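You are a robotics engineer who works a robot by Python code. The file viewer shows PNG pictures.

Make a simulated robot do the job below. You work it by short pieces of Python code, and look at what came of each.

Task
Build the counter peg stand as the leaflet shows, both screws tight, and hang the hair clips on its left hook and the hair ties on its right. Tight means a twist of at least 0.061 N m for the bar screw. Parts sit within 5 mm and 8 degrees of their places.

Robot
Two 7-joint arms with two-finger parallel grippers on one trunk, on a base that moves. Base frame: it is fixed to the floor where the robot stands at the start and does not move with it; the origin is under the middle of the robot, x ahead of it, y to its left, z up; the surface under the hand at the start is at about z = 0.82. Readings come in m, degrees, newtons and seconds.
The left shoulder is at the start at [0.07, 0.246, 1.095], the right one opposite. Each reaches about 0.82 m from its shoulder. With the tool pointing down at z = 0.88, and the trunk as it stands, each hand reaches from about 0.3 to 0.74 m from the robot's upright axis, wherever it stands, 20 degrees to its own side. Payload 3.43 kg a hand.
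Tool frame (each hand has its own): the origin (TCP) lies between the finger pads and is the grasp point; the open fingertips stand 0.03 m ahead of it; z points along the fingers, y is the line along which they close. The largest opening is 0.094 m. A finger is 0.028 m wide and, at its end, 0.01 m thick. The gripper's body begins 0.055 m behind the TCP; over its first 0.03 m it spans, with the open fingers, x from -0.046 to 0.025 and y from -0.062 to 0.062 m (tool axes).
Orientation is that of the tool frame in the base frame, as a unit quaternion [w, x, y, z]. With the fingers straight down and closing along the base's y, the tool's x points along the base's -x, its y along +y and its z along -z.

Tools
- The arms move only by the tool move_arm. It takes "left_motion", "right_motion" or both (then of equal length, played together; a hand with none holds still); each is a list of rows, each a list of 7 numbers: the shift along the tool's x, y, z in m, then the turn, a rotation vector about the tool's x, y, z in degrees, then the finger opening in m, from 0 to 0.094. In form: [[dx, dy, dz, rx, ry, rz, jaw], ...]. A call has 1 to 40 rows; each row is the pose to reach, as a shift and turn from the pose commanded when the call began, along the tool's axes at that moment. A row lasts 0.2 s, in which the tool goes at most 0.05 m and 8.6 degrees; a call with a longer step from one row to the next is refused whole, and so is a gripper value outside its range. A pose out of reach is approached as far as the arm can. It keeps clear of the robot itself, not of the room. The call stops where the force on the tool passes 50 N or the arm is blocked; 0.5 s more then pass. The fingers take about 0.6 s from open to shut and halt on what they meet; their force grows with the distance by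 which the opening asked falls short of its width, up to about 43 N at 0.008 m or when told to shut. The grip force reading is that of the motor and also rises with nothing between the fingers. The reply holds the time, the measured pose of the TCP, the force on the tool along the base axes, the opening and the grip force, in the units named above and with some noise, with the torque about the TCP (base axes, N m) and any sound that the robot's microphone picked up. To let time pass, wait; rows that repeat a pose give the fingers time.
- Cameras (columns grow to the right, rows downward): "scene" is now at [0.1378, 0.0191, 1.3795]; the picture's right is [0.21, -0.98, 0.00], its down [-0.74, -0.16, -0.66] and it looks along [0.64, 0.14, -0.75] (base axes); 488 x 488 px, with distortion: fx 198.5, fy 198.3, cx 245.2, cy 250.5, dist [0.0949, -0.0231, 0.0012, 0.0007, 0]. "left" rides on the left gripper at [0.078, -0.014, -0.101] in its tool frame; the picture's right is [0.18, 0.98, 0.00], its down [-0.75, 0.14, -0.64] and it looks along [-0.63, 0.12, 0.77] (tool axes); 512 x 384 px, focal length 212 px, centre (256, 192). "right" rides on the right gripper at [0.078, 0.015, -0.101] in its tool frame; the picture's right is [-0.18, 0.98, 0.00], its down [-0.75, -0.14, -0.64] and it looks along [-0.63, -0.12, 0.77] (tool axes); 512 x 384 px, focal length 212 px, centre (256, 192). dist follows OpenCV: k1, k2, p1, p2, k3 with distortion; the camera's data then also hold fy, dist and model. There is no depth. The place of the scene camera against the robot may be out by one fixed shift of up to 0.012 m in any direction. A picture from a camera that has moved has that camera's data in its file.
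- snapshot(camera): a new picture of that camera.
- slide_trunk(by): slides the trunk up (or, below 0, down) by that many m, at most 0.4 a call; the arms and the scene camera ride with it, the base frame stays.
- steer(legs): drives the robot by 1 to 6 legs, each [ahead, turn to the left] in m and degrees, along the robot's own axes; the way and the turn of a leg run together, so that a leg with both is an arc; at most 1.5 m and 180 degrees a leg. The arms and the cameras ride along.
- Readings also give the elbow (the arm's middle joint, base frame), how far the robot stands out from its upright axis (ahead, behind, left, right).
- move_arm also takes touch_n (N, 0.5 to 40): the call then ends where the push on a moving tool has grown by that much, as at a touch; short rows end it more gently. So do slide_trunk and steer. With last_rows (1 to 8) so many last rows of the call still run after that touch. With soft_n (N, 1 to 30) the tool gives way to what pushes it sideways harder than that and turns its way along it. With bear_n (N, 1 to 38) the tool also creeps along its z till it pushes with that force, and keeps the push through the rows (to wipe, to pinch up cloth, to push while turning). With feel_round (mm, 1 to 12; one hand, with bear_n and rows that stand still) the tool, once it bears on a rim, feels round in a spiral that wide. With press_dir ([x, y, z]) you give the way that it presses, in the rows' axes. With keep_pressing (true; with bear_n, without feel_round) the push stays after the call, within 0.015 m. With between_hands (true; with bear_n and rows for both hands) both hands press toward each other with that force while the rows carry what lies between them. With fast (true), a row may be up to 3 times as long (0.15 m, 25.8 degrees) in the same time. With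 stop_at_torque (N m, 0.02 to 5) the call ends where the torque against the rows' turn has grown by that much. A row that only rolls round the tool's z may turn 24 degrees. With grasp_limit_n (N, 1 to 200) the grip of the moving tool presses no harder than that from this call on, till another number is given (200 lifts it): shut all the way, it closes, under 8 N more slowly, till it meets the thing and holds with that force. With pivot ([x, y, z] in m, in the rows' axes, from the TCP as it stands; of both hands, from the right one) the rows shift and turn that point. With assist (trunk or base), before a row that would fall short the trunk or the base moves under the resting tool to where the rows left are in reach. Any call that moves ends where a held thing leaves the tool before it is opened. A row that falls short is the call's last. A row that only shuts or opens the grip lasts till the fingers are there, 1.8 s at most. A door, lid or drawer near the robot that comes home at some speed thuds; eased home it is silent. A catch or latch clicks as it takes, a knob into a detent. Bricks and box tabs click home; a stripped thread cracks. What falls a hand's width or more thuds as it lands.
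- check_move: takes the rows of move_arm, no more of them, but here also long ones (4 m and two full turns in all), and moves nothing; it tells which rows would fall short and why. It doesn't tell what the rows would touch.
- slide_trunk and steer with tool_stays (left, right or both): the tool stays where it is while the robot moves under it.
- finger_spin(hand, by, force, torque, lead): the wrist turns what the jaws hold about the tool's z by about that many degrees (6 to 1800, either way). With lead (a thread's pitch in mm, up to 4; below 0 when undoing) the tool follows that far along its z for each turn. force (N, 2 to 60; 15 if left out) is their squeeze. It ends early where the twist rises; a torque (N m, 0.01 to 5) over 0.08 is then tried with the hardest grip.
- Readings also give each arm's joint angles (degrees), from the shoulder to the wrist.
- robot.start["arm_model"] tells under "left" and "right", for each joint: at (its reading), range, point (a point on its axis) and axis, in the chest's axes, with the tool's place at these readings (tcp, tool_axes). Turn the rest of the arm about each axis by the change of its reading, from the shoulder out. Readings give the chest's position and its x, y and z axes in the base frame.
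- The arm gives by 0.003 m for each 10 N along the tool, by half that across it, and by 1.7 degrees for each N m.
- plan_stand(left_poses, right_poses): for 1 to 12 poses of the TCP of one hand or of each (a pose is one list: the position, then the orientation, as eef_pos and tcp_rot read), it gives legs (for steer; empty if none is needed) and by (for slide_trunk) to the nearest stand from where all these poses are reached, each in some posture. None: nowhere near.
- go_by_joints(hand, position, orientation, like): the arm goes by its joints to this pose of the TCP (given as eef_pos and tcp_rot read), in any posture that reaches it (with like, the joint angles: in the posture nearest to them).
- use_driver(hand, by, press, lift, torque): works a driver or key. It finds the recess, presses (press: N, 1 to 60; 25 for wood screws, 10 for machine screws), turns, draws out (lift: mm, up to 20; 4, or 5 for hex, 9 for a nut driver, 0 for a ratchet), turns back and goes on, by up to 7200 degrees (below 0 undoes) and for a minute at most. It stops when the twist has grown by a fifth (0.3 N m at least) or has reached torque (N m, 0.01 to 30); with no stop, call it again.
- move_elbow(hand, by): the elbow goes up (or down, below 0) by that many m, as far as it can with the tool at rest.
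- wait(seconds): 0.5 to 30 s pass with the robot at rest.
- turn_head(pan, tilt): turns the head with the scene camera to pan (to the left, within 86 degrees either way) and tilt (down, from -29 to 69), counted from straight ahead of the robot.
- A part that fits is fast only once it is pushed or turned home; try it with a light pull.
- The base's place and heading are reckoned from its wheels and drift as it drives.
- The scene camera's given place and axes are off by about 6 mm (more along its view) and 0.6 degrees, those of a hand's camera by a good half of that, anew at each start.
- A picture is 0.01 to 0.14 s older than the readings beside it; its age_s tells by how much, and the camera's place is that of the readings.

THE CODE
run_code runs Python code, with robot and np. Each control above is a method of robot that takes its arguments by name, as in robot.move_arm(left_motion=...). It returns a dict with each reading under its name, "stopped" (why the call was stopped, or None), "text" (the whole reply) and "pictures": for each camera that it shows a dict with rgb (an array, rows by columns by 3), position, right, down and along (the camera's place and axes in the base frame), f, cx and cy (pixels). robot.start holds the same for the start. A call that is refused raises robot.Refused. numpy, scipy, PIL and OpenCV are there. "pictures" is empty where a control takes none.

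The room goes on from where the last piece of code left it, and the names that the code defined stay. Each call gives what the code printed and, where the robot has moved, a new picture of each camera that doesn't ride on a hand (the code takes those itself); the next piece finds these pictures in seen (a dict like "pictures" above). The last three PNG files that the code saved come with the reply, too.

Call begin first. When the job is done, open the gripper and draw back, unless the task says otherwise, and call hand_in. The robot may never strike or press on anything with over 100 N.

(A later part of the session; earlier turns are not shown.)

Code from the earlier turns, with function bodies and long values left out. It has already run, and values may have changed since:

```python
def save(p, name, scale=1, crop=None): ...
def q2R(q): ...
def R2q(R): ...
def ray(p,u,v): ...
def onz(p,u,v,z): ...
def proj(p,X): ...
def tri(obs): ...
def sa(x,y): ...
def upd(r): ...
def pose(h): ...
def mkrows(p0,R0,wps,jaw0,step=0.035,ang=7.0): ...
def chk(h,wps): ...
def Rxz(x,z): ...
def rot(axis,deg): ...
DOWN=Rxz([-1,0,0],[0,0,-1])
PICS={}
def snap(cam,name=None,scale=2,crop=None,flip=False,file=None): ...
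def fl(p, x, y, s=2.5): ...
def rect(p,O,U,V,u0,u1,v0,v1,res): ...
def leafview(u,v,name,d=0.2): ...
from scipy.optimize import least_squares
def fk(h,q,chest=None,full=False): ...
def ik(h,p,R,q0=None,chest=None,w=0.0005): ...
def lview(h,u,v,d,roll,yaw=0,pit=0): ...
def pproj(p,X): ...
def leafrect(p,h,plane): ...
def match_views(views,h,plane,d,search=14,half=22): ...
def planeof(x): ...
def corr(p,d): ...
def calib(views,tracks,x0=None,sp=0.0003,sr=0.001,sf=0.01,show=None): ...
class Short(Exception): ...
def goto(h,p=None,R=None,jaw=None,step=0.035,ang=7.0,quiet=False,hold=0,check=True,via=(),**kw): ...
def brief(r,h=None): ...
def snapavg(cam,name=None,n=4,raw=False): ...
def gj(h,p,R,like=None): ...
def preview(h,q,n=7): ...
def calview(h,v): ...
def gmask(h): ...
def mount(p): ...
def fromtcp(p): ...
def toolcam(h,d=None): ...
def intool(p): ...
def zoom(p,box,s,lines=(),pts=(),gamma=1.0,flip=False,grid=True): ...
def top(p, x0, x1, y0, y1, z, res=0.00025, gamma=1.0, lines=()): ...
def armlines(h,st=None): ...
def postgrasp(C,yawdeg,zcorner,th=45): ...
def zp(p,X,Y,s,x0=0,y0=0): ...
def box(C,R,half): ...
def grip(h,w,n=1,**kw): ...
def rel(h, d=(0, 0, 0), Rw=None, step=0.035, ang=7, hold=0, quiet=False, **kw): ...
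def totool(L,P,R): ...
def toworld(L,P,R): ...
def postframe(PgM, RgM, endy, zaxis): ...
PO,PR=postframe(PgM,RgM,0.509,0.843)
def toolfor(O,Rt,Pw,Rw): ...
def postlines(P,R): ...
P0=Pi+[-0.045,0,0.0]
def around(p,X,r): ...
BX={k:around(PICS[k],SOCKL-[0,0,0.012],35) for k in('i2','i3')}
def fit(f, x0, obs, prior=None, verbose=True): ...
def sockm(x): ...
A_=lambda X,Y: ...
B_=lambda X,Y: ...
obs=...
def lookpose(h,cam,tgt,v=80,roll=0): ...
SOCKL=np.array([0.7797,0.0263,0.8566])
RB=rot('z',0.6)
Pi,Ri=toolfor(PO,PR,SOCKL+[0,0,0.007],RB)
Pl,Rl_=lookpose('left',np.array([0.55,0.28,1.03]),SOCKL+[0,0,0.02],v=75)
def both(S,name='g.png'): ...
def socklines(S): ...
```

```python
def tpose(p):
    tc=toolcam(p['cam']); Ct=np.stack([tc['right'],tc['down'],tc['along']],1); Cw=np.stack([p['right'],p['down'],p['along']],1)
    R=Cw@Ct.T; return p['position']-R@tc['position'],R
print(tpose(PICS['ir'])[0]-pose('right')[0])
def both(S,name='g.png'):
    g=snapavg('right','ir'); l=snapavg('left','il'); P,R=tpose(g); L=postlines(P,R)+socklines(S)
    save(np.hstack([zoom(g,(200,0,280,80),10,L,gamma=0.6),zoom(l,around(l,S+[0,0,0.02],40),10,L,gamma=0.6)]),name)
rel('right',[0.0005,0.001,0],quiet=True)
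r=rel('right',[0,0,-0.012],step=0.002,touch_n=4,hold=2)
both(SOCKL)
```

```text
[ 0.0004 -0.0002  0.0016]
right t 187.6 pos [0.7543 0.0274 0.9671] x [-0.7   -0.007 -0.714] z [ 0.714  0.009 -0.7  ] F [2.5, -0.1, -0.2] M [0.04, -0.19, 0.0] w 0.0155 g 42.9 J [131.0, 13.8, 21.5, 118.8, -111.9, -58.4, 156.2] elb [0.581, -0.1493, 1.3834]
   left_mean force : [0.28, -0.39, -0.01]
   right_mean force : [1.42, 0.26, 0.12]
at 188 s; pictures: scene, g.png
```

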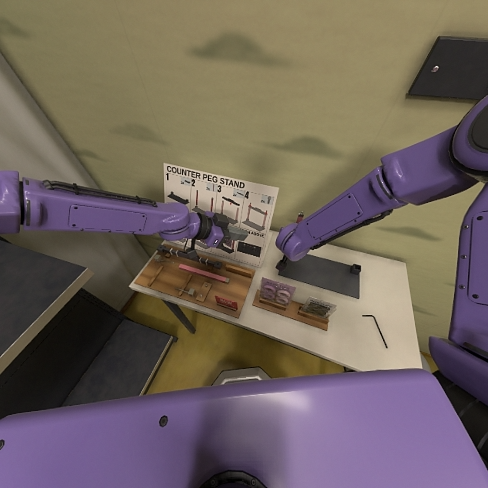

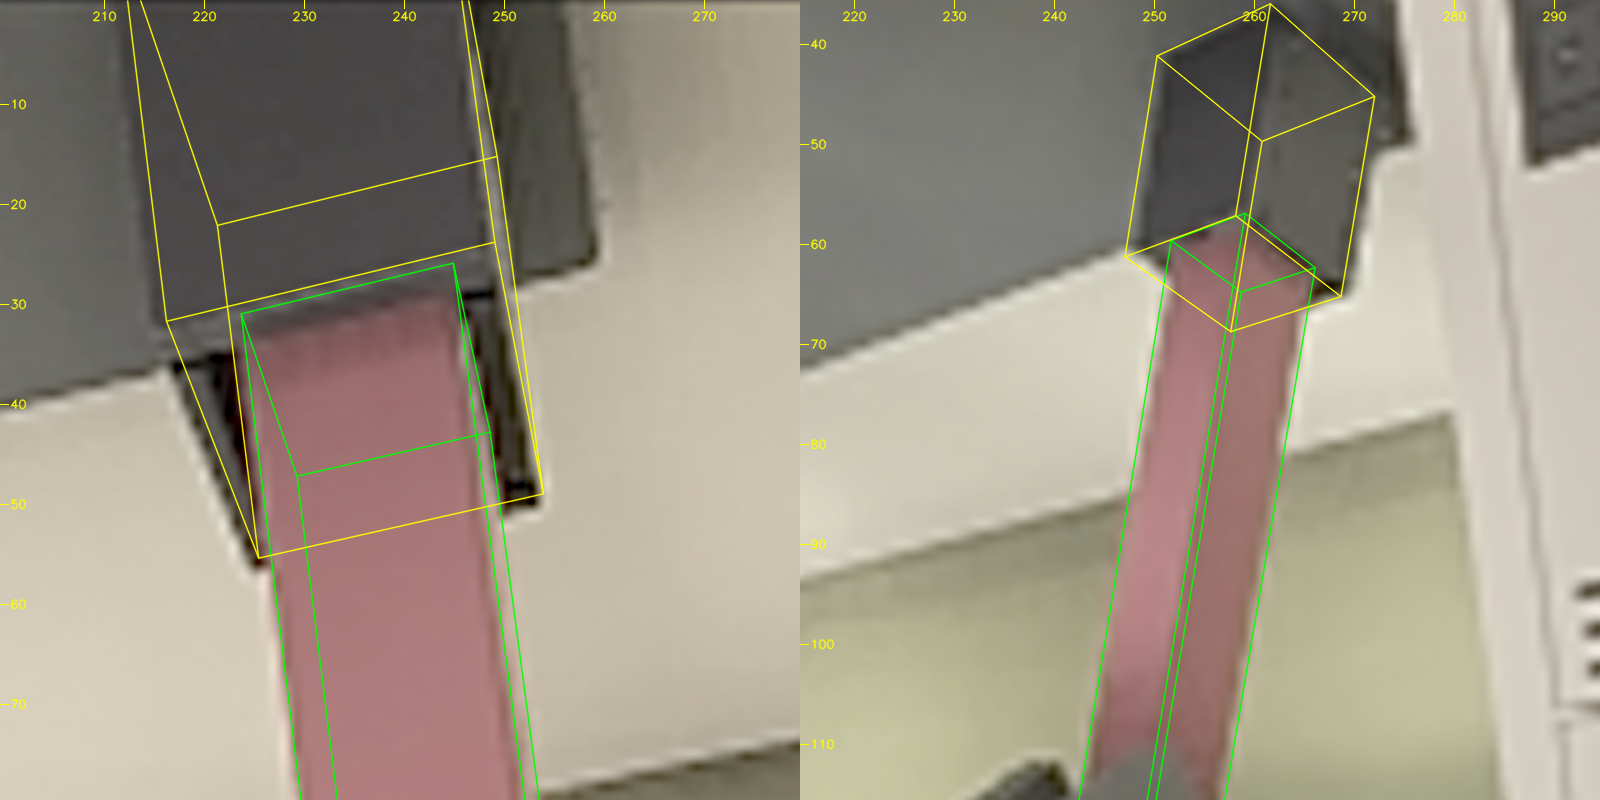

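```python
rel('right',[0.0012,0,0],hold=3)
r=rel('right',[0,0,-0.012],step=0.002,touch_n=5,hold=3)
```

```text
right t 188.4 pos [0.7551 0.0274 0.9665] x [-0.704 -0.007 -0.711] z [ 0.711  0.005 -0.704] F [1.3, 0.7, 0.3] M [0.05, -0.07, 0.02] w 0.0155 g 42.5 J [131.0, 13.8, 21.5, 118.5, -111.6, -58.1, 155.6] elb [0.581, -0.1493, 1.3834]
   left_mean force : [-0.09, 0.11, -0.18]
   right_mean force : [1.07, 0.21, 0.26]
right t 190.6 pos [0.7553 0.0278 0.9542] x [-0.704 -0.007 -0.711] z [ 0.711  0.005 -0.704] F [1.1, -0.3, -1.2] M [-0.01, -0.16, 0.04] w 0.0155 g 43.1 J [128.9, 13.5, 21.3, 117.6, -113.3, -58.6, 157.3] elb [0.586, -0.1471, 1.3766]
   left_mean force : [0.0, -0.28, -0.01]
   right_mean force : [1.74, -0.26, -0.82]
at 191 s; pictures: scene
```

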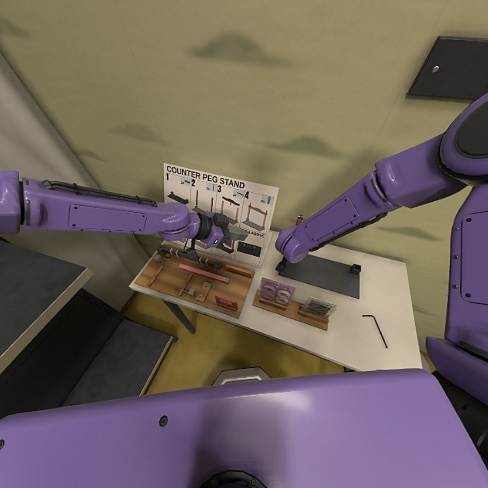

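```python
r=rel('right',[0.001,0,-0.022],step=0.002,touch_n=7,hold=3)
r=upd(robot.wait(seconds=0.5)); brief(r,'right')
both(SOCKL)
```

```text
right t 193.5 pos [0.7559 0.0266 0.9376] x [-0.705 -0.008 -0.709] z [ 0.709  0.008 -0.705] F [0.6, -0.8, 0.5] M [-0.03, -0.1, -0.06] w 0.0155 g 43.5 J [126.1, 12.9, 21.1, 116.2, -114.9, -59.0, 159.1] elb [0.592, -0.14, 1.3645]
STOPPED: stopped in row 12 (right hand): the force on the tool changed by as much as was asked; the commanded pose now lies on the row's line, as far along as the tool got
   stopped in row 12 (right hand) : the force on the tool changed by as much as was asked; the commanded pose now lies on the row's line, as far along as the tool got
right t 194.1 pos [0.7559 0.0266 0.9376] x [-0.705 -0.007 -0.709] z [ 0.709  0.005 -0.705] F [1.6, -1.4, 0.4] M [-0.05, -0.08, 0.0] w 0.0155 g 43.2 J [126.1, 12.9, 21.1, 116.1, -114.9, -59.0, 159.1] elb [0.592, -0.14, 1.3645]
   left_mean force : [-0.15, -0.64, -0.33]
   right_mean force : [0.45, -0.58, 0.69]
at 194 s; pictures: scene, g.png
```

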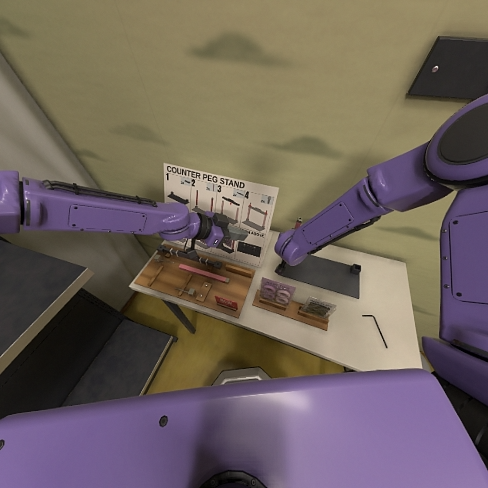

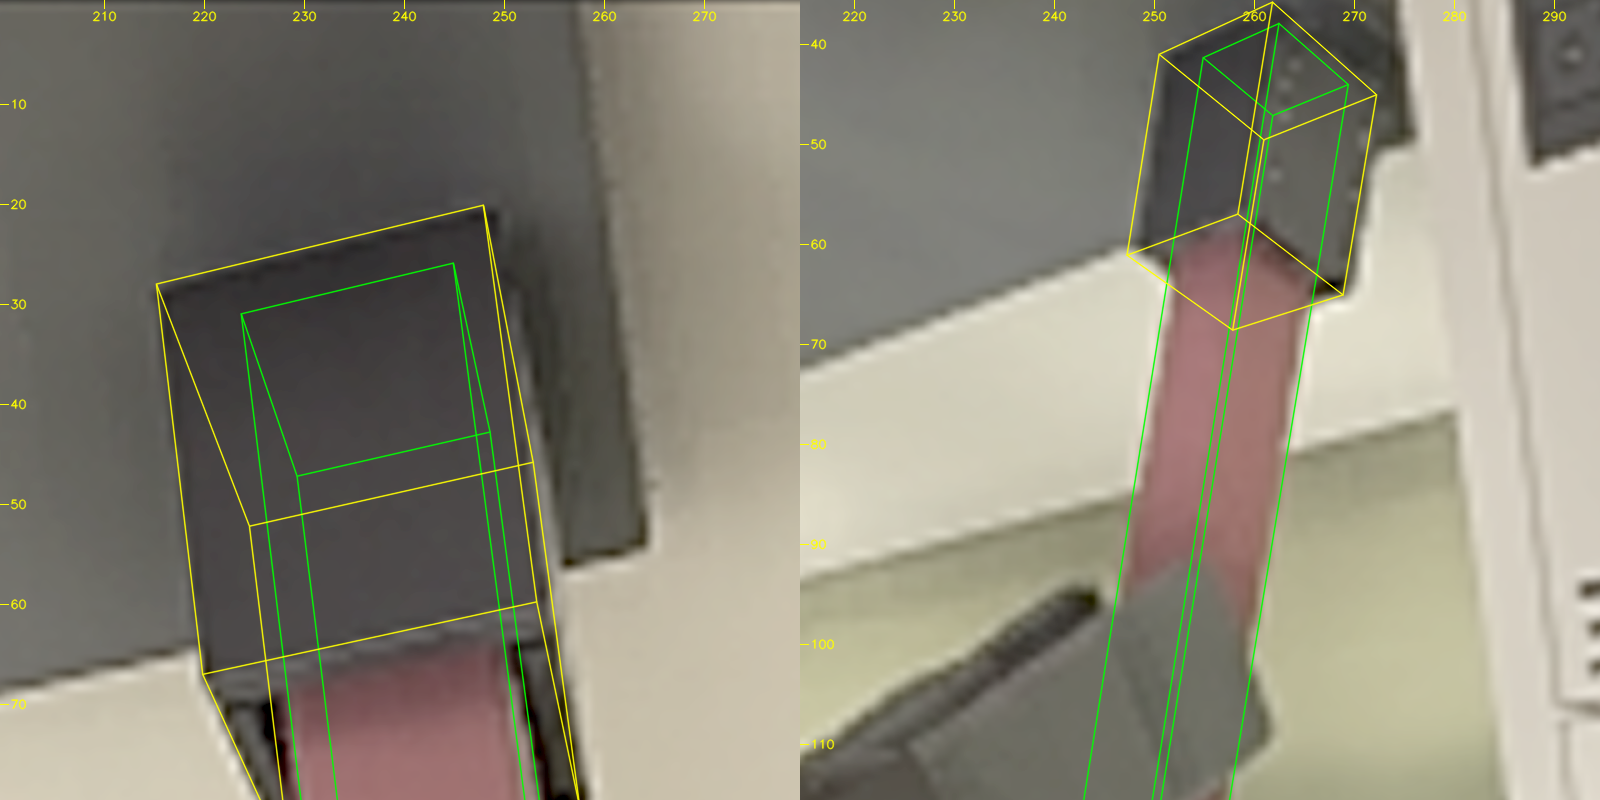

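```python
r=rel('right',[0,0,-0.007],step=0.001,touch_n=15,hold=2); print(r['text'][-600:])
r=rel('right',[0,0,0.003],step=0.001,touch_n=5,hold=3)
```

```text
right t 196.4 pos [0.7546 0.0275 0.9381] x [-0.694 -0.01  -0.72 ] z [ 0.72   0.007 -0.694] F [-0.8, -1.2, 3.3] M [-0.07, 0.03, 0.0] w 0.0155 g 42.6 J [125.8, 12.5, 21.1, 116.3, -115.2, -60.1, 160.3] elb [0.5897, -0.1377, 1.3621]
STOPPED: stopped in row 9 (right hand): the force on the tool changed by as much as was asked; the commanded pose now lies on the row's line, as far along as the tool got
   stopped in row 9 (right hand) : the force on the tool changed by as much as was asked; the commanded pose now lies on the row's line, as far along as the tool got
[125.8, 12.5, 21.1, 116.3, -115.2, -60.1, 160.3]
right_elbow: [0.5897, -0.1377, 1.3621]
right joints allow a turn about the tool's z of: [30.0, -120.0]
trunk travel left (down, up): [-0.799, 0.041]
robot x, y, heading: [0.1763, -0.002, 24.8]
stands out: [0.571, 0.272, 0.43, 0.363]
chest position: [0.1756, -0.0006, 1.2178]
chest axes: [[0.9071, 0.421, 0.0003], [-0.421, 0.9071, 0.0], [-0.0003, -0.0001, 1.0]]
head pan, tilt: [-5.0, 55.0]
stopped in row 9 (right hand): the force on the tool changed by as much as was asked; the commanded pose now lies on the row's line, as far along as the tool got
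right t 198.0 pos [0.7552 0.0273 0.9411] x [-0.699 -0.01  -0.715] z [ 0.715  0.006 -0.699] F [-1.4, -1.7, -1.9] M [-0.04, 0.18, 0.02] w 0.0155 g 43.4 J [126.2, 12.7, 21.1, 116.4, -114.9, -59.5, 159.5] elb [0.5876, -0.1394, 1.3663]
   left_mean force : [0.07, -0.04, 0.0]
   right_mean force : [-1.45, -0.1, -2.0]
at 198 s; pictures: scene
```

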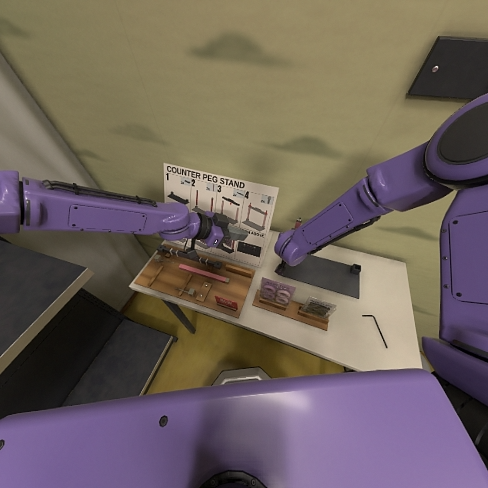

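```python
P,R=pose('right')
r=goto('right',P+[0.0007,0,-0.006],Ri,step=0.001,touch_n=6,hold=2)
grip('right',0.04,2)
P,R=pose('right')
goto('right',P+[-0.04,0,0.04],R,step=0.015,quiet=True)
goto('right',P+[-0.06,0,0.15],R,hold=1)
l=snapavg('left','il'); 
save(zoom(l,(180,0,330,200),5,socklines(SOCKL)+box(SOCKL+[0,0,0.069],RB,np.array([0.008,0.008,0.1])),flip=True,grid=False),'g.png')
```

```text
right t 199.9 pos [0.7557 0.0276 0.9388] x [-0.699 -0.011 -0.715] z [ 0.715  0.005 -0.699] F [-0.4, 0.0, 0.0] M [0.02, -0.04, 0.0] w 0.0155 g 42.7 J [126.0, 12.6, 21.0, 116.2, -115.0, -59.5, 159.6] elb [0.592, -0.1384, 1.3617]
STOPPED: stopped in row 7 (right hand): the force on the tool changed by as much as was asked; the commanded pose now lies on the row's line, as far along as the tool got
   stopped in row 7 (right hand) : the force on the tool changed by as much as was asked; the commanded pose now lies on the row's line, as far along as the tool got
right t 200.7 pos [0.7558 0.0277 0.9385] x [-0.7   -0.004 -0.714] z [ 0.714  0.01  -0.7  ] F [-0.4, 0.5, -0.8] M [-0.04, 0.03, -0.01] w 0.0403 g 0.1 J [125.9, 13.0, 21.0, 116.2, -115.6, -59.3, 159.9] elb [0.5904, -0.1383, 1.365]
   left_mean force : [-0.09, -0.09, 0.19]
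   right_mean force : [0.38, -0.07, 0.18]
right t 203.6 pos [0.6973 0.0293 1.0884] x [-0.7   -0.006 -0.714] z [ 0.714  0.011 -0.7  ] F [0.6, 0.2, -0.2] M [-0.02, -0.01, 0.0] w 0.0403 g 0.0 J [155.7, 16.7, 28.0, 132.3, -89.0, -59.9, 142.5] elb [0.5017, -0.1971, 1.4639]
at 204 s; pictures: scene, g.png
```

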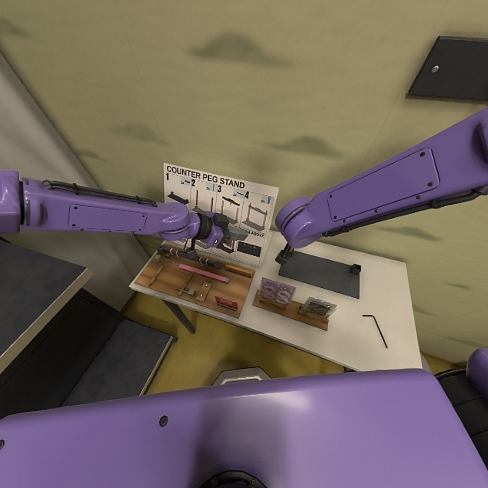

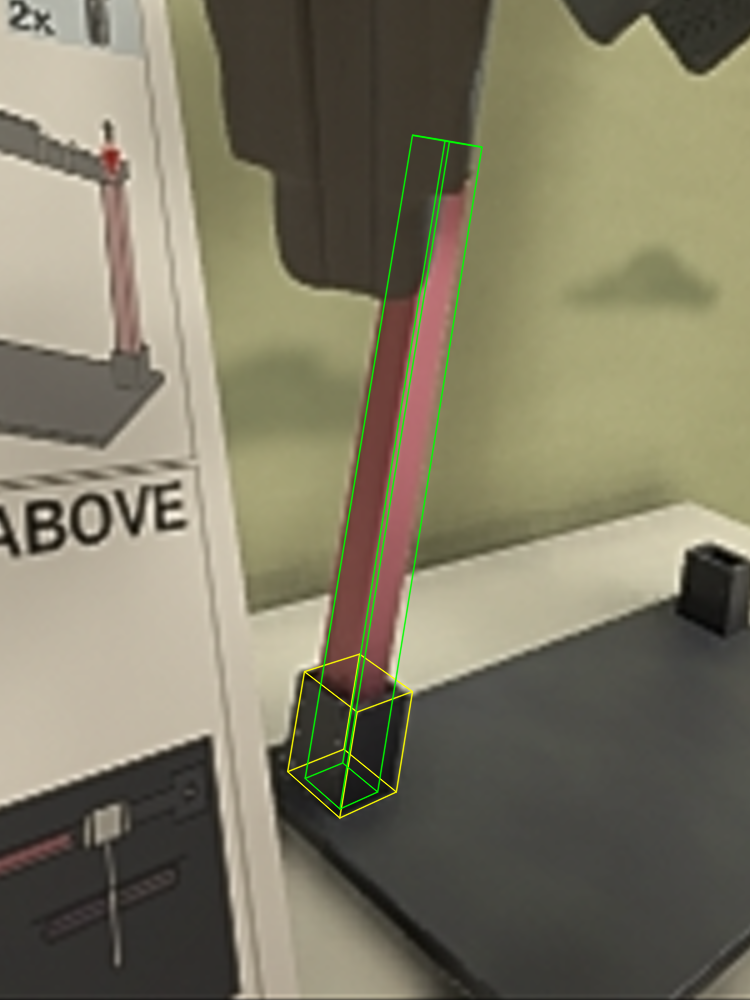

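```python
goto('left',[0.40,0.58,1.2],rot('z',-15)@DOWN,via=[(np.array([0.55,0.36,1.12]),rot('z',-30)@rot('y',-25)@DOWN)])
Pg,Rg=postgrasp([0.578,0.330],0.44,0.8290); print(Pg)
goto('right',[0.60,0.2,1.12],rot('z',-50)@DOWN,jaw=0.024,via=[(np.array([0.65,0.08,1.13]),rot('z',-10)@rot('y',-15)@DOWN)])
goto('right',Pg+[0,0,0.045],Rg,via=[(Pg+[0,0,0.12],Rg)],hold=2)
p=snapavg('right','g1')
post2=box([0.578,0.305,0.8344],rot('z',0.44),np.array([0.008,0.1,0.008]))
save(zoom(p,(150,0,380,250),4,post2),'g.png')
```

```text
left t 207.2 pos [0.3997 0.5792 1.201 ] x [-0.966  0.26  -0.002] z [ 0.002  0.002 -1.   ] F [-0.2, 0.2, 0.9] M [0.0, 0.01, 0.01] w 0.0002 g 33.5 J [166.3, 3.9, -27.3, 98.8, 25.7, -79.4, -46.0] elb [0.2055, 0.3237, 1.4941]
[0.5781 0.3187 0.8601]
right t 210.2 pos [0.5992 0.2001 1.1188] x [-0.642  0.767 -0.003] z [ 0.001 -0.003 -1.   ] F [-1.0, -0.7, 0.5] M [0.0, -0.02, -0.01] w 0.024 g 0.0 J [142.4, 1.0, 44.4, 91.6, -8.4, -75.0, 147.6] elb [0.5133, -0.1, 1.4372]
right t 213.2 pos [0.5779 0.3185 0.9063] x [-0.001  0.708  0.706] z [-0.009  0.706 -0.708] F [1.1, -0.6, -0.3] M [0.0, 0.01, 0.0] w 0.024 g 0.1 J [108.5, -3.5, 37.9, 91.3, -19.7, 7.8, 139.0] elb [0.5825, -0.044, 1.2917]
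   left_mean force : [-0.16, 0.06, -0.07]
   right_mean force : [0.01, 0.48, -0.64]
at 213 s; pictures: scene, g.png
```

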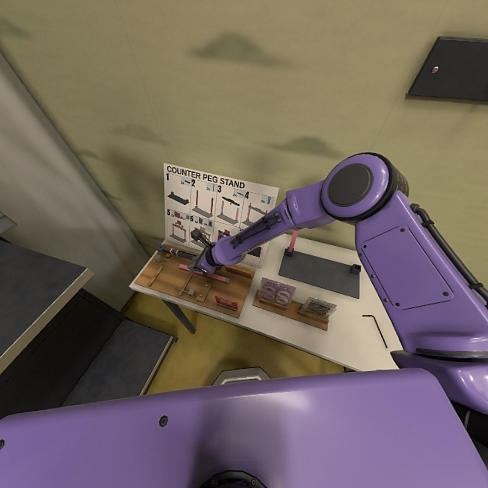

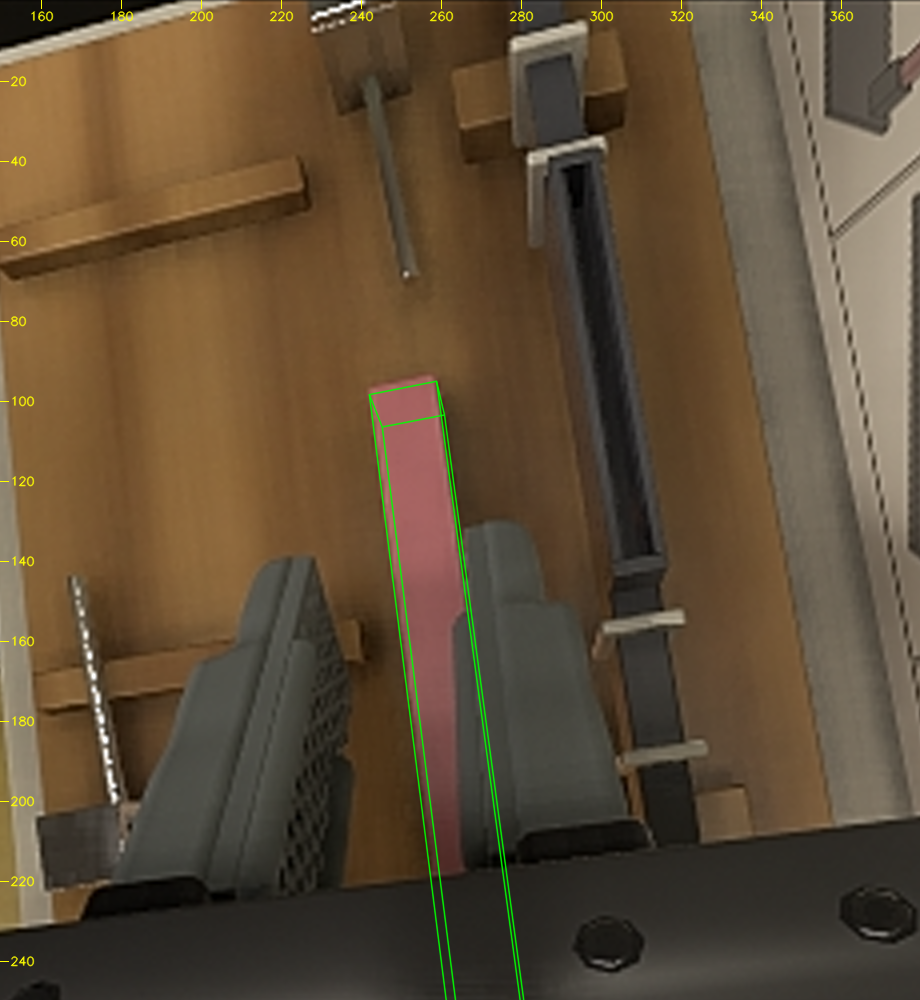

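```python
r=goto('right',Pg,Rg,step=0.005,touch_n=4,hold=2)
if not r['stopped']:
    r=grip('right',0.0,2); r=upd(robot.wait(seconds=0.5)); print(r['right_width'])
    g3=snapavg('right','g3'); PgM,RgM=tpose(g3)
    if r['right_width']<0.0165:
        rel('right',[0,0,0.03],step=0.004)
    g4=snapavg('right','g4')
    PO,PR=postframe(PgM,RgM,0.4065,0.8344); print(PO,PR)
    save(np.hstack([zoom(intool(g),(190,0,310,230),4,postlines(np.zeros(3),np.eye(3))) for g in(g3,g4)]),'g.png')
```

```text
right t 215.7 pos [0.5784 0.3167 0.8597] x [-0.008  0.707  0.707] z [-0.002  0.707 -0.707] F [0.1, 0.8, -0.1] M [0.0, -0.01, 0.0] w 0.024 g 0.0 J [101.0, -5.2, 36.0, 86.0, -27.5, 10.5, 141.9] elb [0.5857, -0.0316, 1.2513]
   left_mean force : [-0.03, 0.12, 0.3]
   right_mean force : [-0.35, 0.02, -0.12]
right t 216.5 pos [0.5785 0.3168 0.8597] x [-0.008  0.707  0.708] z [-0.     0.708 -0.707] F [0.3, -0.4, 0.5] M [0.02, 0.01, 0.04] w 0.0149 g 43.2 J [100.9, -5.1, 36.1, 85.9, -27.6, 10.5, 141.9] elb [0.5857, -0.0316, 1.2513]
   left_mean force : [-0.36, -0.26, 0.03]
   right_mean force : [0.24, 0.01, 0.22]
0.0149
right t 219.0 pos [0.5782 0.319  0.8896] x [-0.007  0.707  0.707] z [-0.005  0.707 -0.707] F [0.1, -0.2, -0.7] M [0.05, 0.04, -0.01] w 0.0149 g 43.4 J [106.1, -4.7, 36.7, 89.4, -24.8, 9.3, 142.5] elb [0.5808, -0.0377, 1.2777]
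[0.0458 0.     0.0814] [[-0.7085 -0.     -0.7057]
 [-0.      1.     -0.    ]
 [ 0.7057  0.     -0.7085]]
at 219 s; pictures: scene, g.png
```

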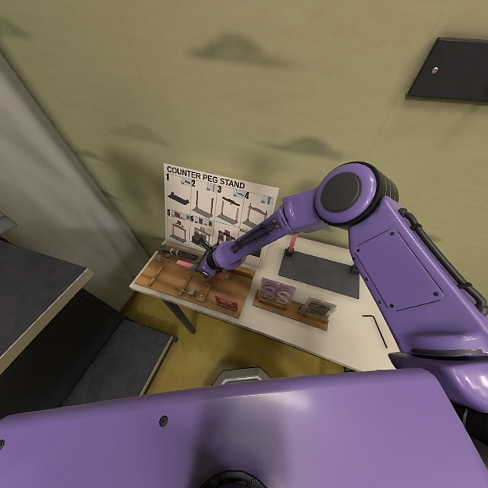

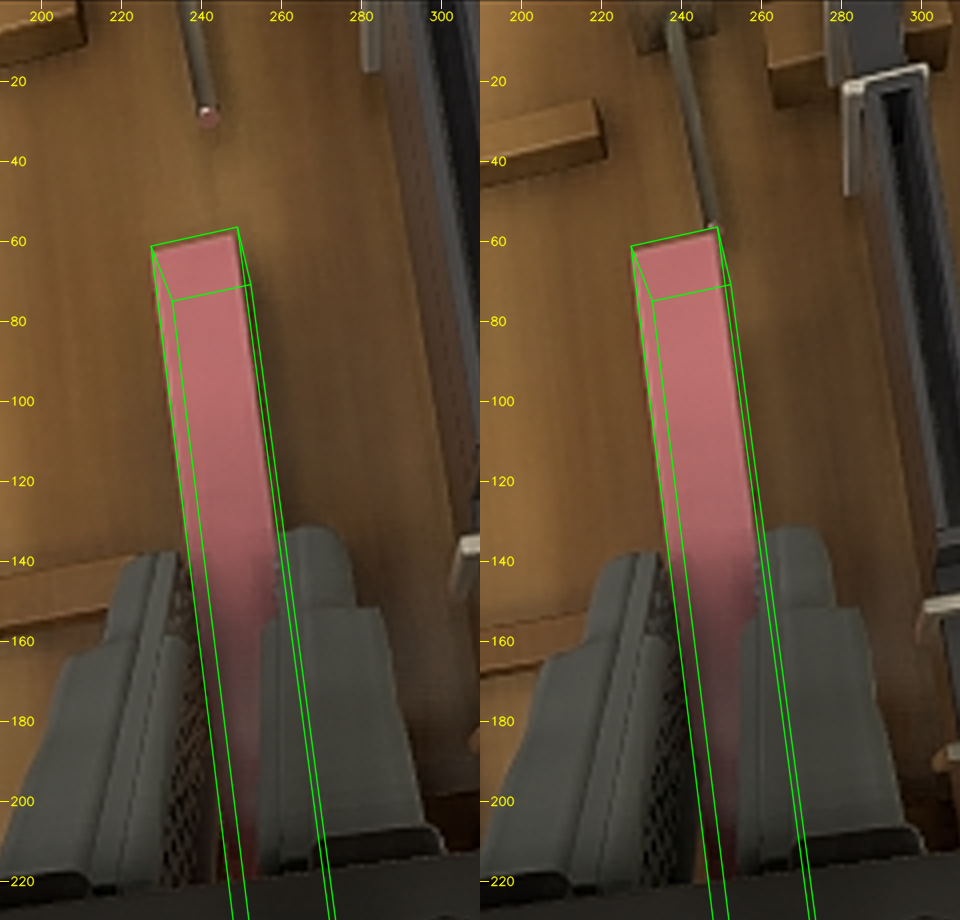

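```python
SOCKR=np.array([0.7826,-0.2135,0.8566])
Pi,Ri=toolfor(PO,PR,SOCKR+[0,0,0.02],RB); print(Pi)
rel('right',[0,-0.02,0.16],step=0.02,quiet=True)
goto('right',[0.58,0.2,1.13],rot('z',-60)@DOWN,ang=5,step=0.025,quiet=True)
goto('right',[0.69,0.0,1.14],Ri,ang=5,step=0.025)
chk('right',[([0.73,-0.2,1.10],Ri),(Pi,Ri),(Pi-[0,0,0.055],Ri)]);
```

```text
[ 0.7576 -0.2138  0.9666]
right t 228.2 pos [0.6914 0.0014 1.1411] x [-0.705 -0.012 -0.709] z [ 0.709  0.007 -0.705] F [-0.5, -0.5, -1.4] M [-0.01, 0.01, -0.01] w 0.0149 g 42.9 J [159.5, 35.7, 33.4, 135.7, -81.2, -75.3, 132.0] elb [0.5099, -0.2892, 1.437]
right hand would fall short: row 2, 3 (row 2: joint 4 at its end (1 is at the shoulder); short by 0.024 m and 0.0 degrees; another posture of the arm reaches the last pose; with assist the robot looks for a place from which the rows are in reach)
at 228 s; pictures: scene
```

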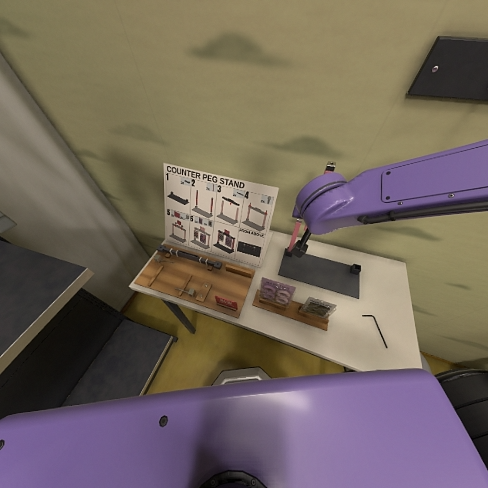

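```python
r=upd(robot.steer(legs=[[0,-25]])); print(r['robot x, y, heading'],r['stopped'],r['chest position']); brief(r)
P0=Pi+[-0.04,0,0.0]
goto('right',P0+[0,0.05,0],Ri,via=[(P0+[0,0.02,0.14],Ri)],hold=2,step=0.025); a=snapavg('right','i2')
goto('right',P0+[0,-0.05,0],Ri,hold=2,quiet=True); b=snapavg('right','i3')
BX={k:around(PICS[k],SOCKR-[0,0,0.012],35) for k in('i2','i3')}; print(BX)
save(np.hstack([zoom(PICS[k],BX[k],10,socklines(SOCKR),gamma=0.6) for k in BX]),'g.png')
```

```text
[0.1741, -0.0, -0.9] None [0.1761, -0.001, 1.2184]
left t 230.3 pos [0.6286 0.4245 1.2024] x [-0.76   0.649  0.001] z [ 0.001  0.004 -1.   ] F [0.7, -0.1, -0.4] M [0.04, 0.0, 0.0] w 0.0002 g 33.5 J [166.2, 3.8, -27.2, 98.6, 25.7, -79.5, -45.8] elb [0.3437, 0.2762, 1.4936]
right t 230.3 pos [ 0.6417 -0.2216  1.1408] x [-0.64   0.295 -0.709] z [ 0.643 -0.298 -0.705] F [0.2, -1.0, -1.7] M [0.04, 0.03, -0.02] w 0.0149 g 42.8 J [159.5, 35.6, 33.4, 135.6, -81.1, -75.2, 131.9] elb [0.3501, -0.4041, 1.4382]
right t 233.0 pos [ 0.7152 -0.1639  0.968 ] x [-0.705 -0.01  -0.709] z [ 0.709  0.008 -0.705] F [0.3, -0.8, -1.7] M [-0.02, 0.05, -0.01] w 0.0149 g 42.7 J [119.2, 33.2, 36.9, 119.2, -128.6, -57.8, 128.3] elb [0.4727, -0.3919, 1.3197]
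   left_mean force : [-0.08, 0.08, 0.1]
   right_mean force : [0.61, 0.46, -1.48]
{'i2': (159, 37, 229, 107), 'i3': (261, 18, 331, 88)}
at 234 s; pictures: scene, g.png
```

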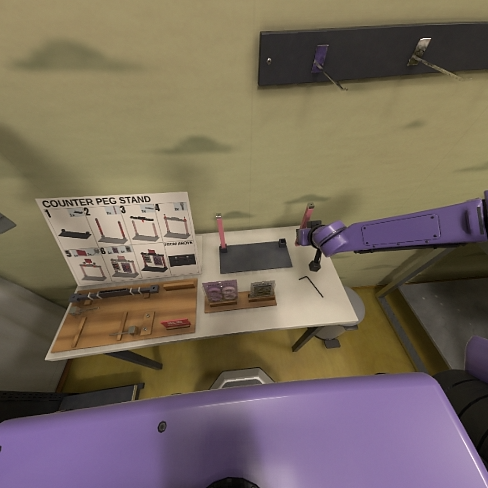

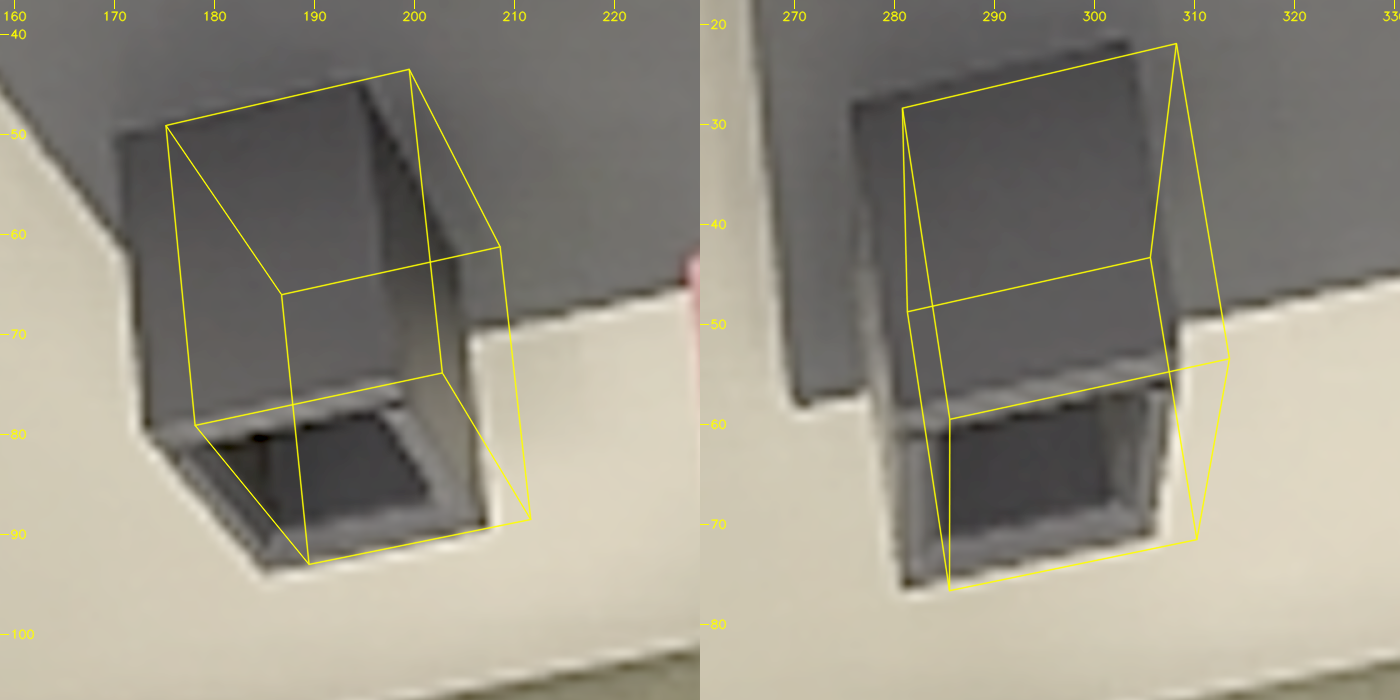

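```python
A_=lambda X,Y:zp(PICS['i2'],X,Y,10,159,37); B_=lambda X,Y:zp(PICS['i3'],X-700,Y,10,261,18)
obs=[(*A_(116,135),(-1,-1,0)),(*A_(362,82),(-1,1,0)),(*A_(145,432),(-1,-1,1)),(*A_(266,576),(1,-1,1)),(*A_(490,526),(1,1,1)),(*A_(400,375),(-1,1,1)),
 (*B_(851,103),(-1,-1,0)),(*B_(1128,40),(-1,1,0)),(*B_(897,413),(-1,-1,1)),(*B_(1178,350),(-1,1,1)),(*B_(902,590),(1,-1,1)),(*B_(1155,535),(1,1,1))]
xs=fit(sockm,[0.782,-0.217,0.8566,0.826,0.012,0.4],obs,np.array([.01,.01,.001,.001,.001,1]))
SOCKR=xs[:3].copy(); RB=rot('z',xs[5])
Pi,Ri=toolfor(PO,PR,SOCKR+[0.0005,0,0.005],RB)
goto('right',Pi+[0,0,0.015],Ri,quiet=True); goto('right',Pi,Ri,hold=2)
def one(S):
    g=snapavg('right','ir'); P,R=tpose(g); L=postlines(P,R)+socklines(S); print('end-S',(P+R@PO-S)*1e3,'up',R@PR[:,2])
    save(zoom(g,(200,20,280,100),10,L,gamma=0.6),'g.png')
one(SOCKR)
```

```text
fit [ 0.7818 -0.2178  0.8563  0.8268  0.0122  0.5985] sd [0.0003 0.0001 0.0002 0.0003 0.0001 0.3035] res [-0.1 -0.6  0.1 -1.  -0.2 -0.7 -0.1 -0.9  0.  -0.5 -0.5 -0.3  0.   0.9  0.2  0.6  0.   0.6  0.4  0.7  0.1  0.3 -0.1  0.6]
right t 236.0 pos [ 0.7586 -0.2184  0.9517] x [-0.709 -0.01  -0.705] z [ 0.705  0.013 -0.709] F [0.3, 0.2, -2.7] M [-0.06, 0.04, 0.02] w 0.0149 g 42.9 J [118.1, 38.1, 33.0, 111.3, -133.7, -46.3, 119.0] elb [0.4659, -0.4162, 1.3098]
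   left_mean force : [0.07, 0.08, -0.14]
   right_mean force : [0.34, 0.33, -1.52]
end-S [ 1.3147 -2.5534  5.9477] up [ 0.0019 -0.0006  1.    ]
at 236 s; pictures: scene, g.png
```

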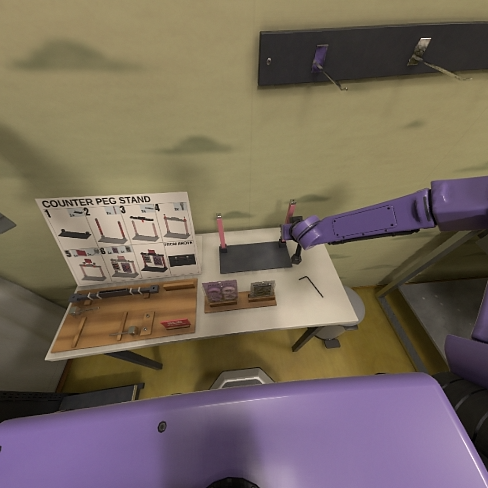

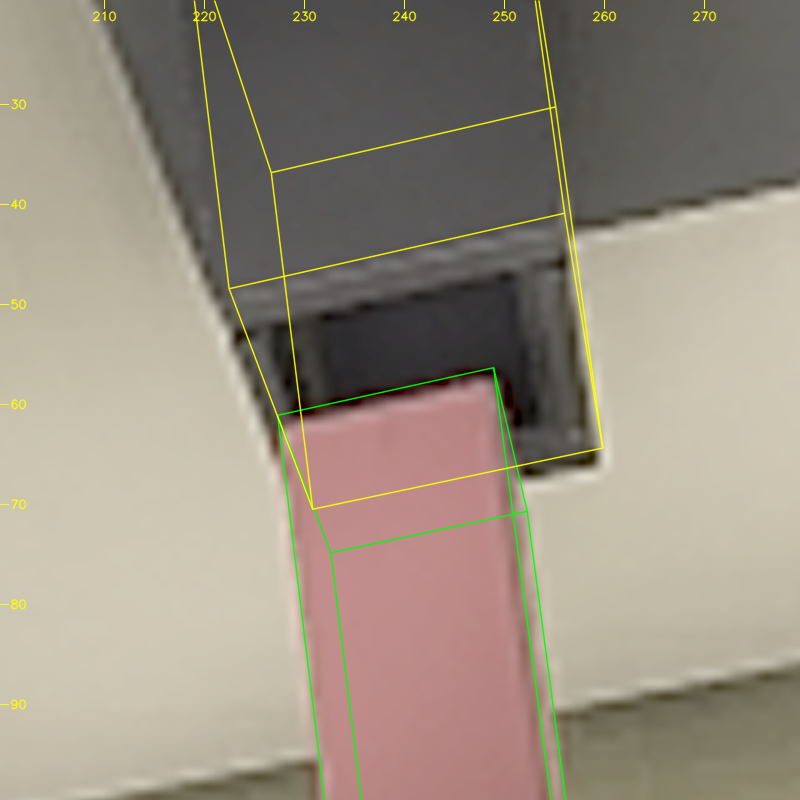

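```python
rel('right',[-0.0004,0.0023,0],quiet=True)
r=rel('right',[0,0,-0.013],step=0.002,touch_n=4,hold=3)
one(SOCKR)
```

```text
right t 238.9 pos [ 0.7566 -0.2168  0.9392] x [-0.708 -0.011 -0.706] z [ 0.706  0.009 -0.708] F [-0.3, -0.5, -0.3] M [-0.05, 0.03, 0.0] w 0.0149 g 42.4 J [115.5, 37.6, 33.7, 110.1, -135.7, -46.9, 120.7] elb [0.4657, -0.4105, 1.3013]
   left_mean force : [-0.06, 0.19, -0.01]
   right_mean force : [0.25, -0.31, -1.14]
end-S [ 1.1945  1.3111 -8.3121] up [0.0011 0.001  1.    ]
at 239 s; pictures: scene, g.png
```

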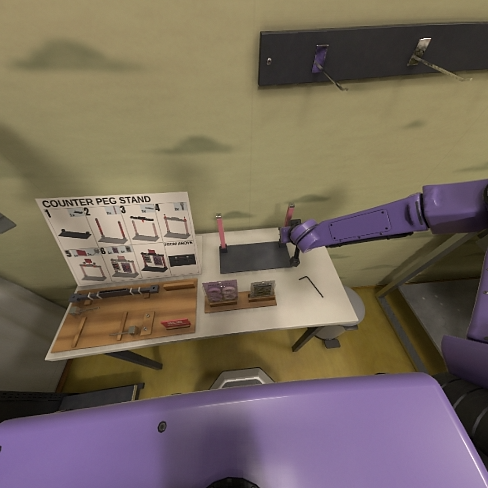

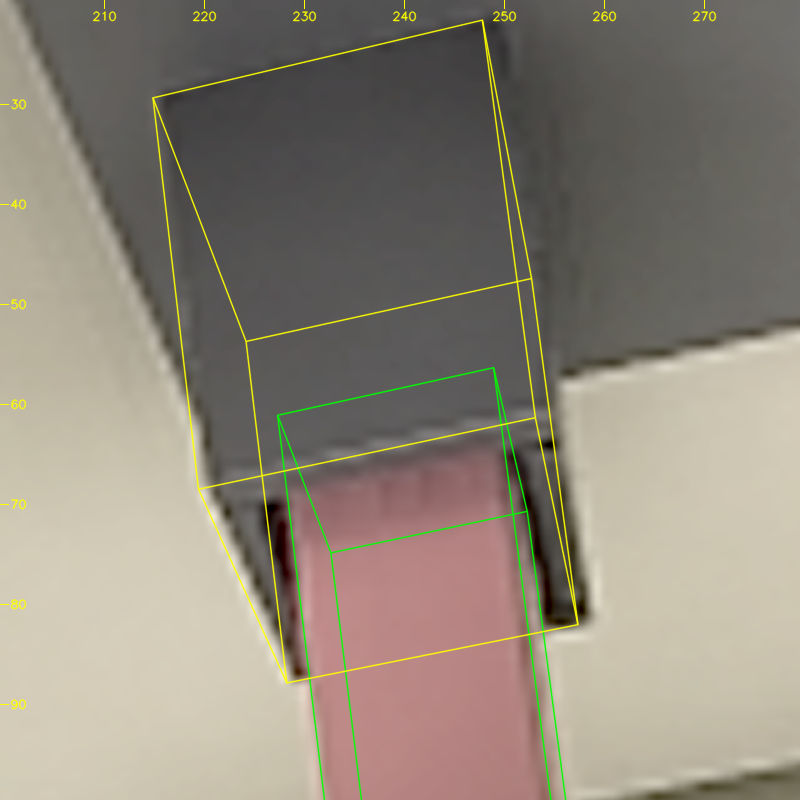

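```python
r=rel('right',[0,0,-0.03],step=0.002,touch_n=10,hold=3)
r=upd(robot.wait(seconds=0.5)); brief(r,'right')
one(SOCKR)
```

```text
right t 242.8 pos [ 0.7573 -0.218   0.9161] x [-0.707 -0.012 -0.707] z [ 0.707  0.007 -0.707] F [-1.1, 0.3, -0.4] M [0.02, 0.1, -0.01] w 0.0149 g 43.0 J [110.9, 37.2, 34.8, 108.0, -139.6, -47.5, 123.2] elb [0.4767, -0.4118, 1.2797]
STOPPED: stopped in row 17 (right hand): the force on the tool changed by as much as was asked; the commanded pose now lies on the row's line, as far along as the tool got
   stopped in row 17 (right hand) : the force on the tool changed by as much as was asked; the commanded pose now lies on the row's line, as far along as the tool got
right t 243.3 pos [ 0.7574 -0.218   0.9161] x [-0.707 -0.011 -0.707] z [ 0.707  0.009 -0.707] F [-1.1, -1.2, 0.3] M [0.0, 0.16, -0.07] w 0.0149 g 43.0 J [110.9, 37.1, 34.8, 108.0, -139.5, -47.5, 123.1] elb [0.4766, -0.4113, 1.2827]
   left_mean force : [0.38, 0.31, 0.07]
   right_mean force : [-1.57, -0.23, 0.83]
end-S [  1.479    1.133  -28.9066] up [-0.0028  0.0022  1.    ]
at 243 s; pictures: scene, g.png
```

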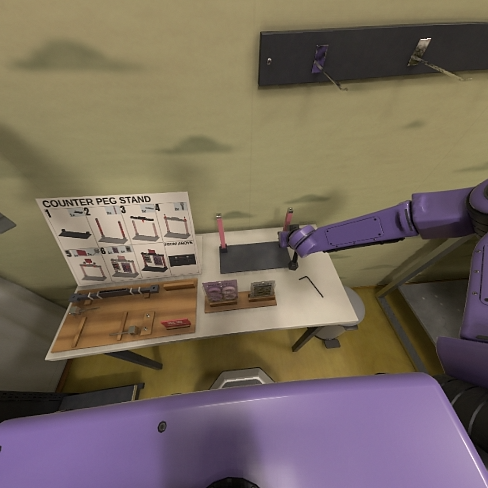

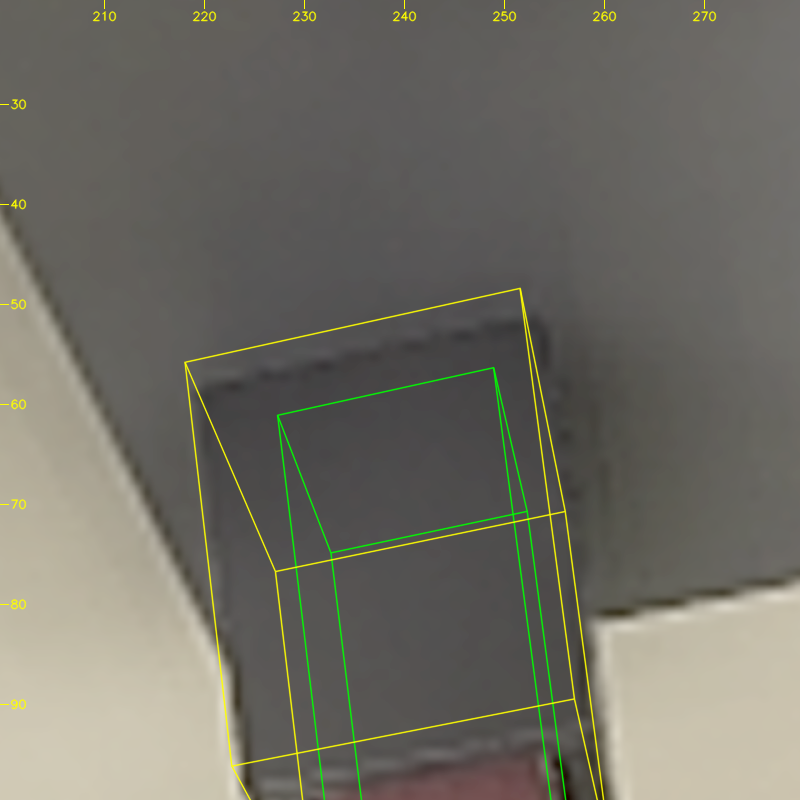

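```python
grip('right',0.04,2)
P,R=pose('right')
goto('right',P+[-0.05,0,0.05],R,step=0.015,quiet=True)
goto('right',P+[-0.08,0,0.17],R,quiet=True)
Rv=rot('y',-10)@DOWN
goto('right',[0.72,-0.19,1.08],Rv,jaw=0.094,hold=2); snapavg('right','u1')
goto('right',[0.72,-0.10,1.08],Rv,hold=2); snapavg('right','u2')
goto('right',[0.72,0.0,1.08],Rv,hold=2); snapavg('right','u3')
save(np.vstack([top(PICS[k],0.73,0.83,-0.27,0.08,1.026,gamma=0.8) for k in('u1','u2','u3')]),'top.png')
```

```text
right t 244.0 pos [ 0.7582 -0.2183  0.9147] x [-0.707 -0.011 -0.707] z [ 0.707  0.009 -0.707] F [-0.2, -0.1, 0.0] M [0.0, -0.01, -0.03] w 0.0402 g 0.1 J [110.7, 37.0, 34.8, 107.7, -139.6, -47.3, 123.1] elb [0.477, -0.4127, 1.2831]
   left_mean force : [-0.29, 0.05, 0.29]
   right_mean force : [0.13, -0.12, 0.12]
right t 249.4 pos [ 0.7206 -0.1903  1.0803] x [-0.985  0.002 -0.171] z [ 0.171 -0.002 -0.985] F [0.6, 0.2, 1.1] M [0.01, -0.01, 0.01] w 0.0939 g 0.0 J [135.0, 31.6, 40.0, 99.6, -42.4, -69.8, 65.5] elb [0.4413, -0.386, 1.3843]
   left_mean force : [-0.38, 0.1, 0.36]
   right_mean force : [-0.02, 0.22, 0.2]
right t 250.6 pos [ 0.7183 -0.1001  1.0798] x [-0.985  0.002 -0.171] z [ 0.171 -0.002 -0.985] F [-0.4, 0.2, 0.0] M [-0.02, 0.0, -0.01] w 0.0939 g 0.0 J [131.4, 18.8, 45.7, 94.4, -38.9, -69.5, 73.3] elb [0.4687, -0.3229, 1.39]
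   left_mean force : [-0.13, -0.43, 0.12]
   right_mean force : [0.31, 0.65, -0.25]
right t 252.0 pos [0.7204 0.0001 1.0796] x [-0.984  0.003 -0.177] z [ 0.177  0.006 -0.984] F [0.0, 0.0, 0.4] M [0.02, 0.0, -0.02] w 0.0939 g 0.1 J [127.3, 3.6, 50.0, 82.6, -33.3, -71.1, 78.1] elb [0.4852, -0.2426, 1.3796]
   left_mean force : [0.02, -0.02, 0.14]
   right_mean force : [0.14, 0.63, 0.28]
at 252 s; pictures: scene, top.png
```

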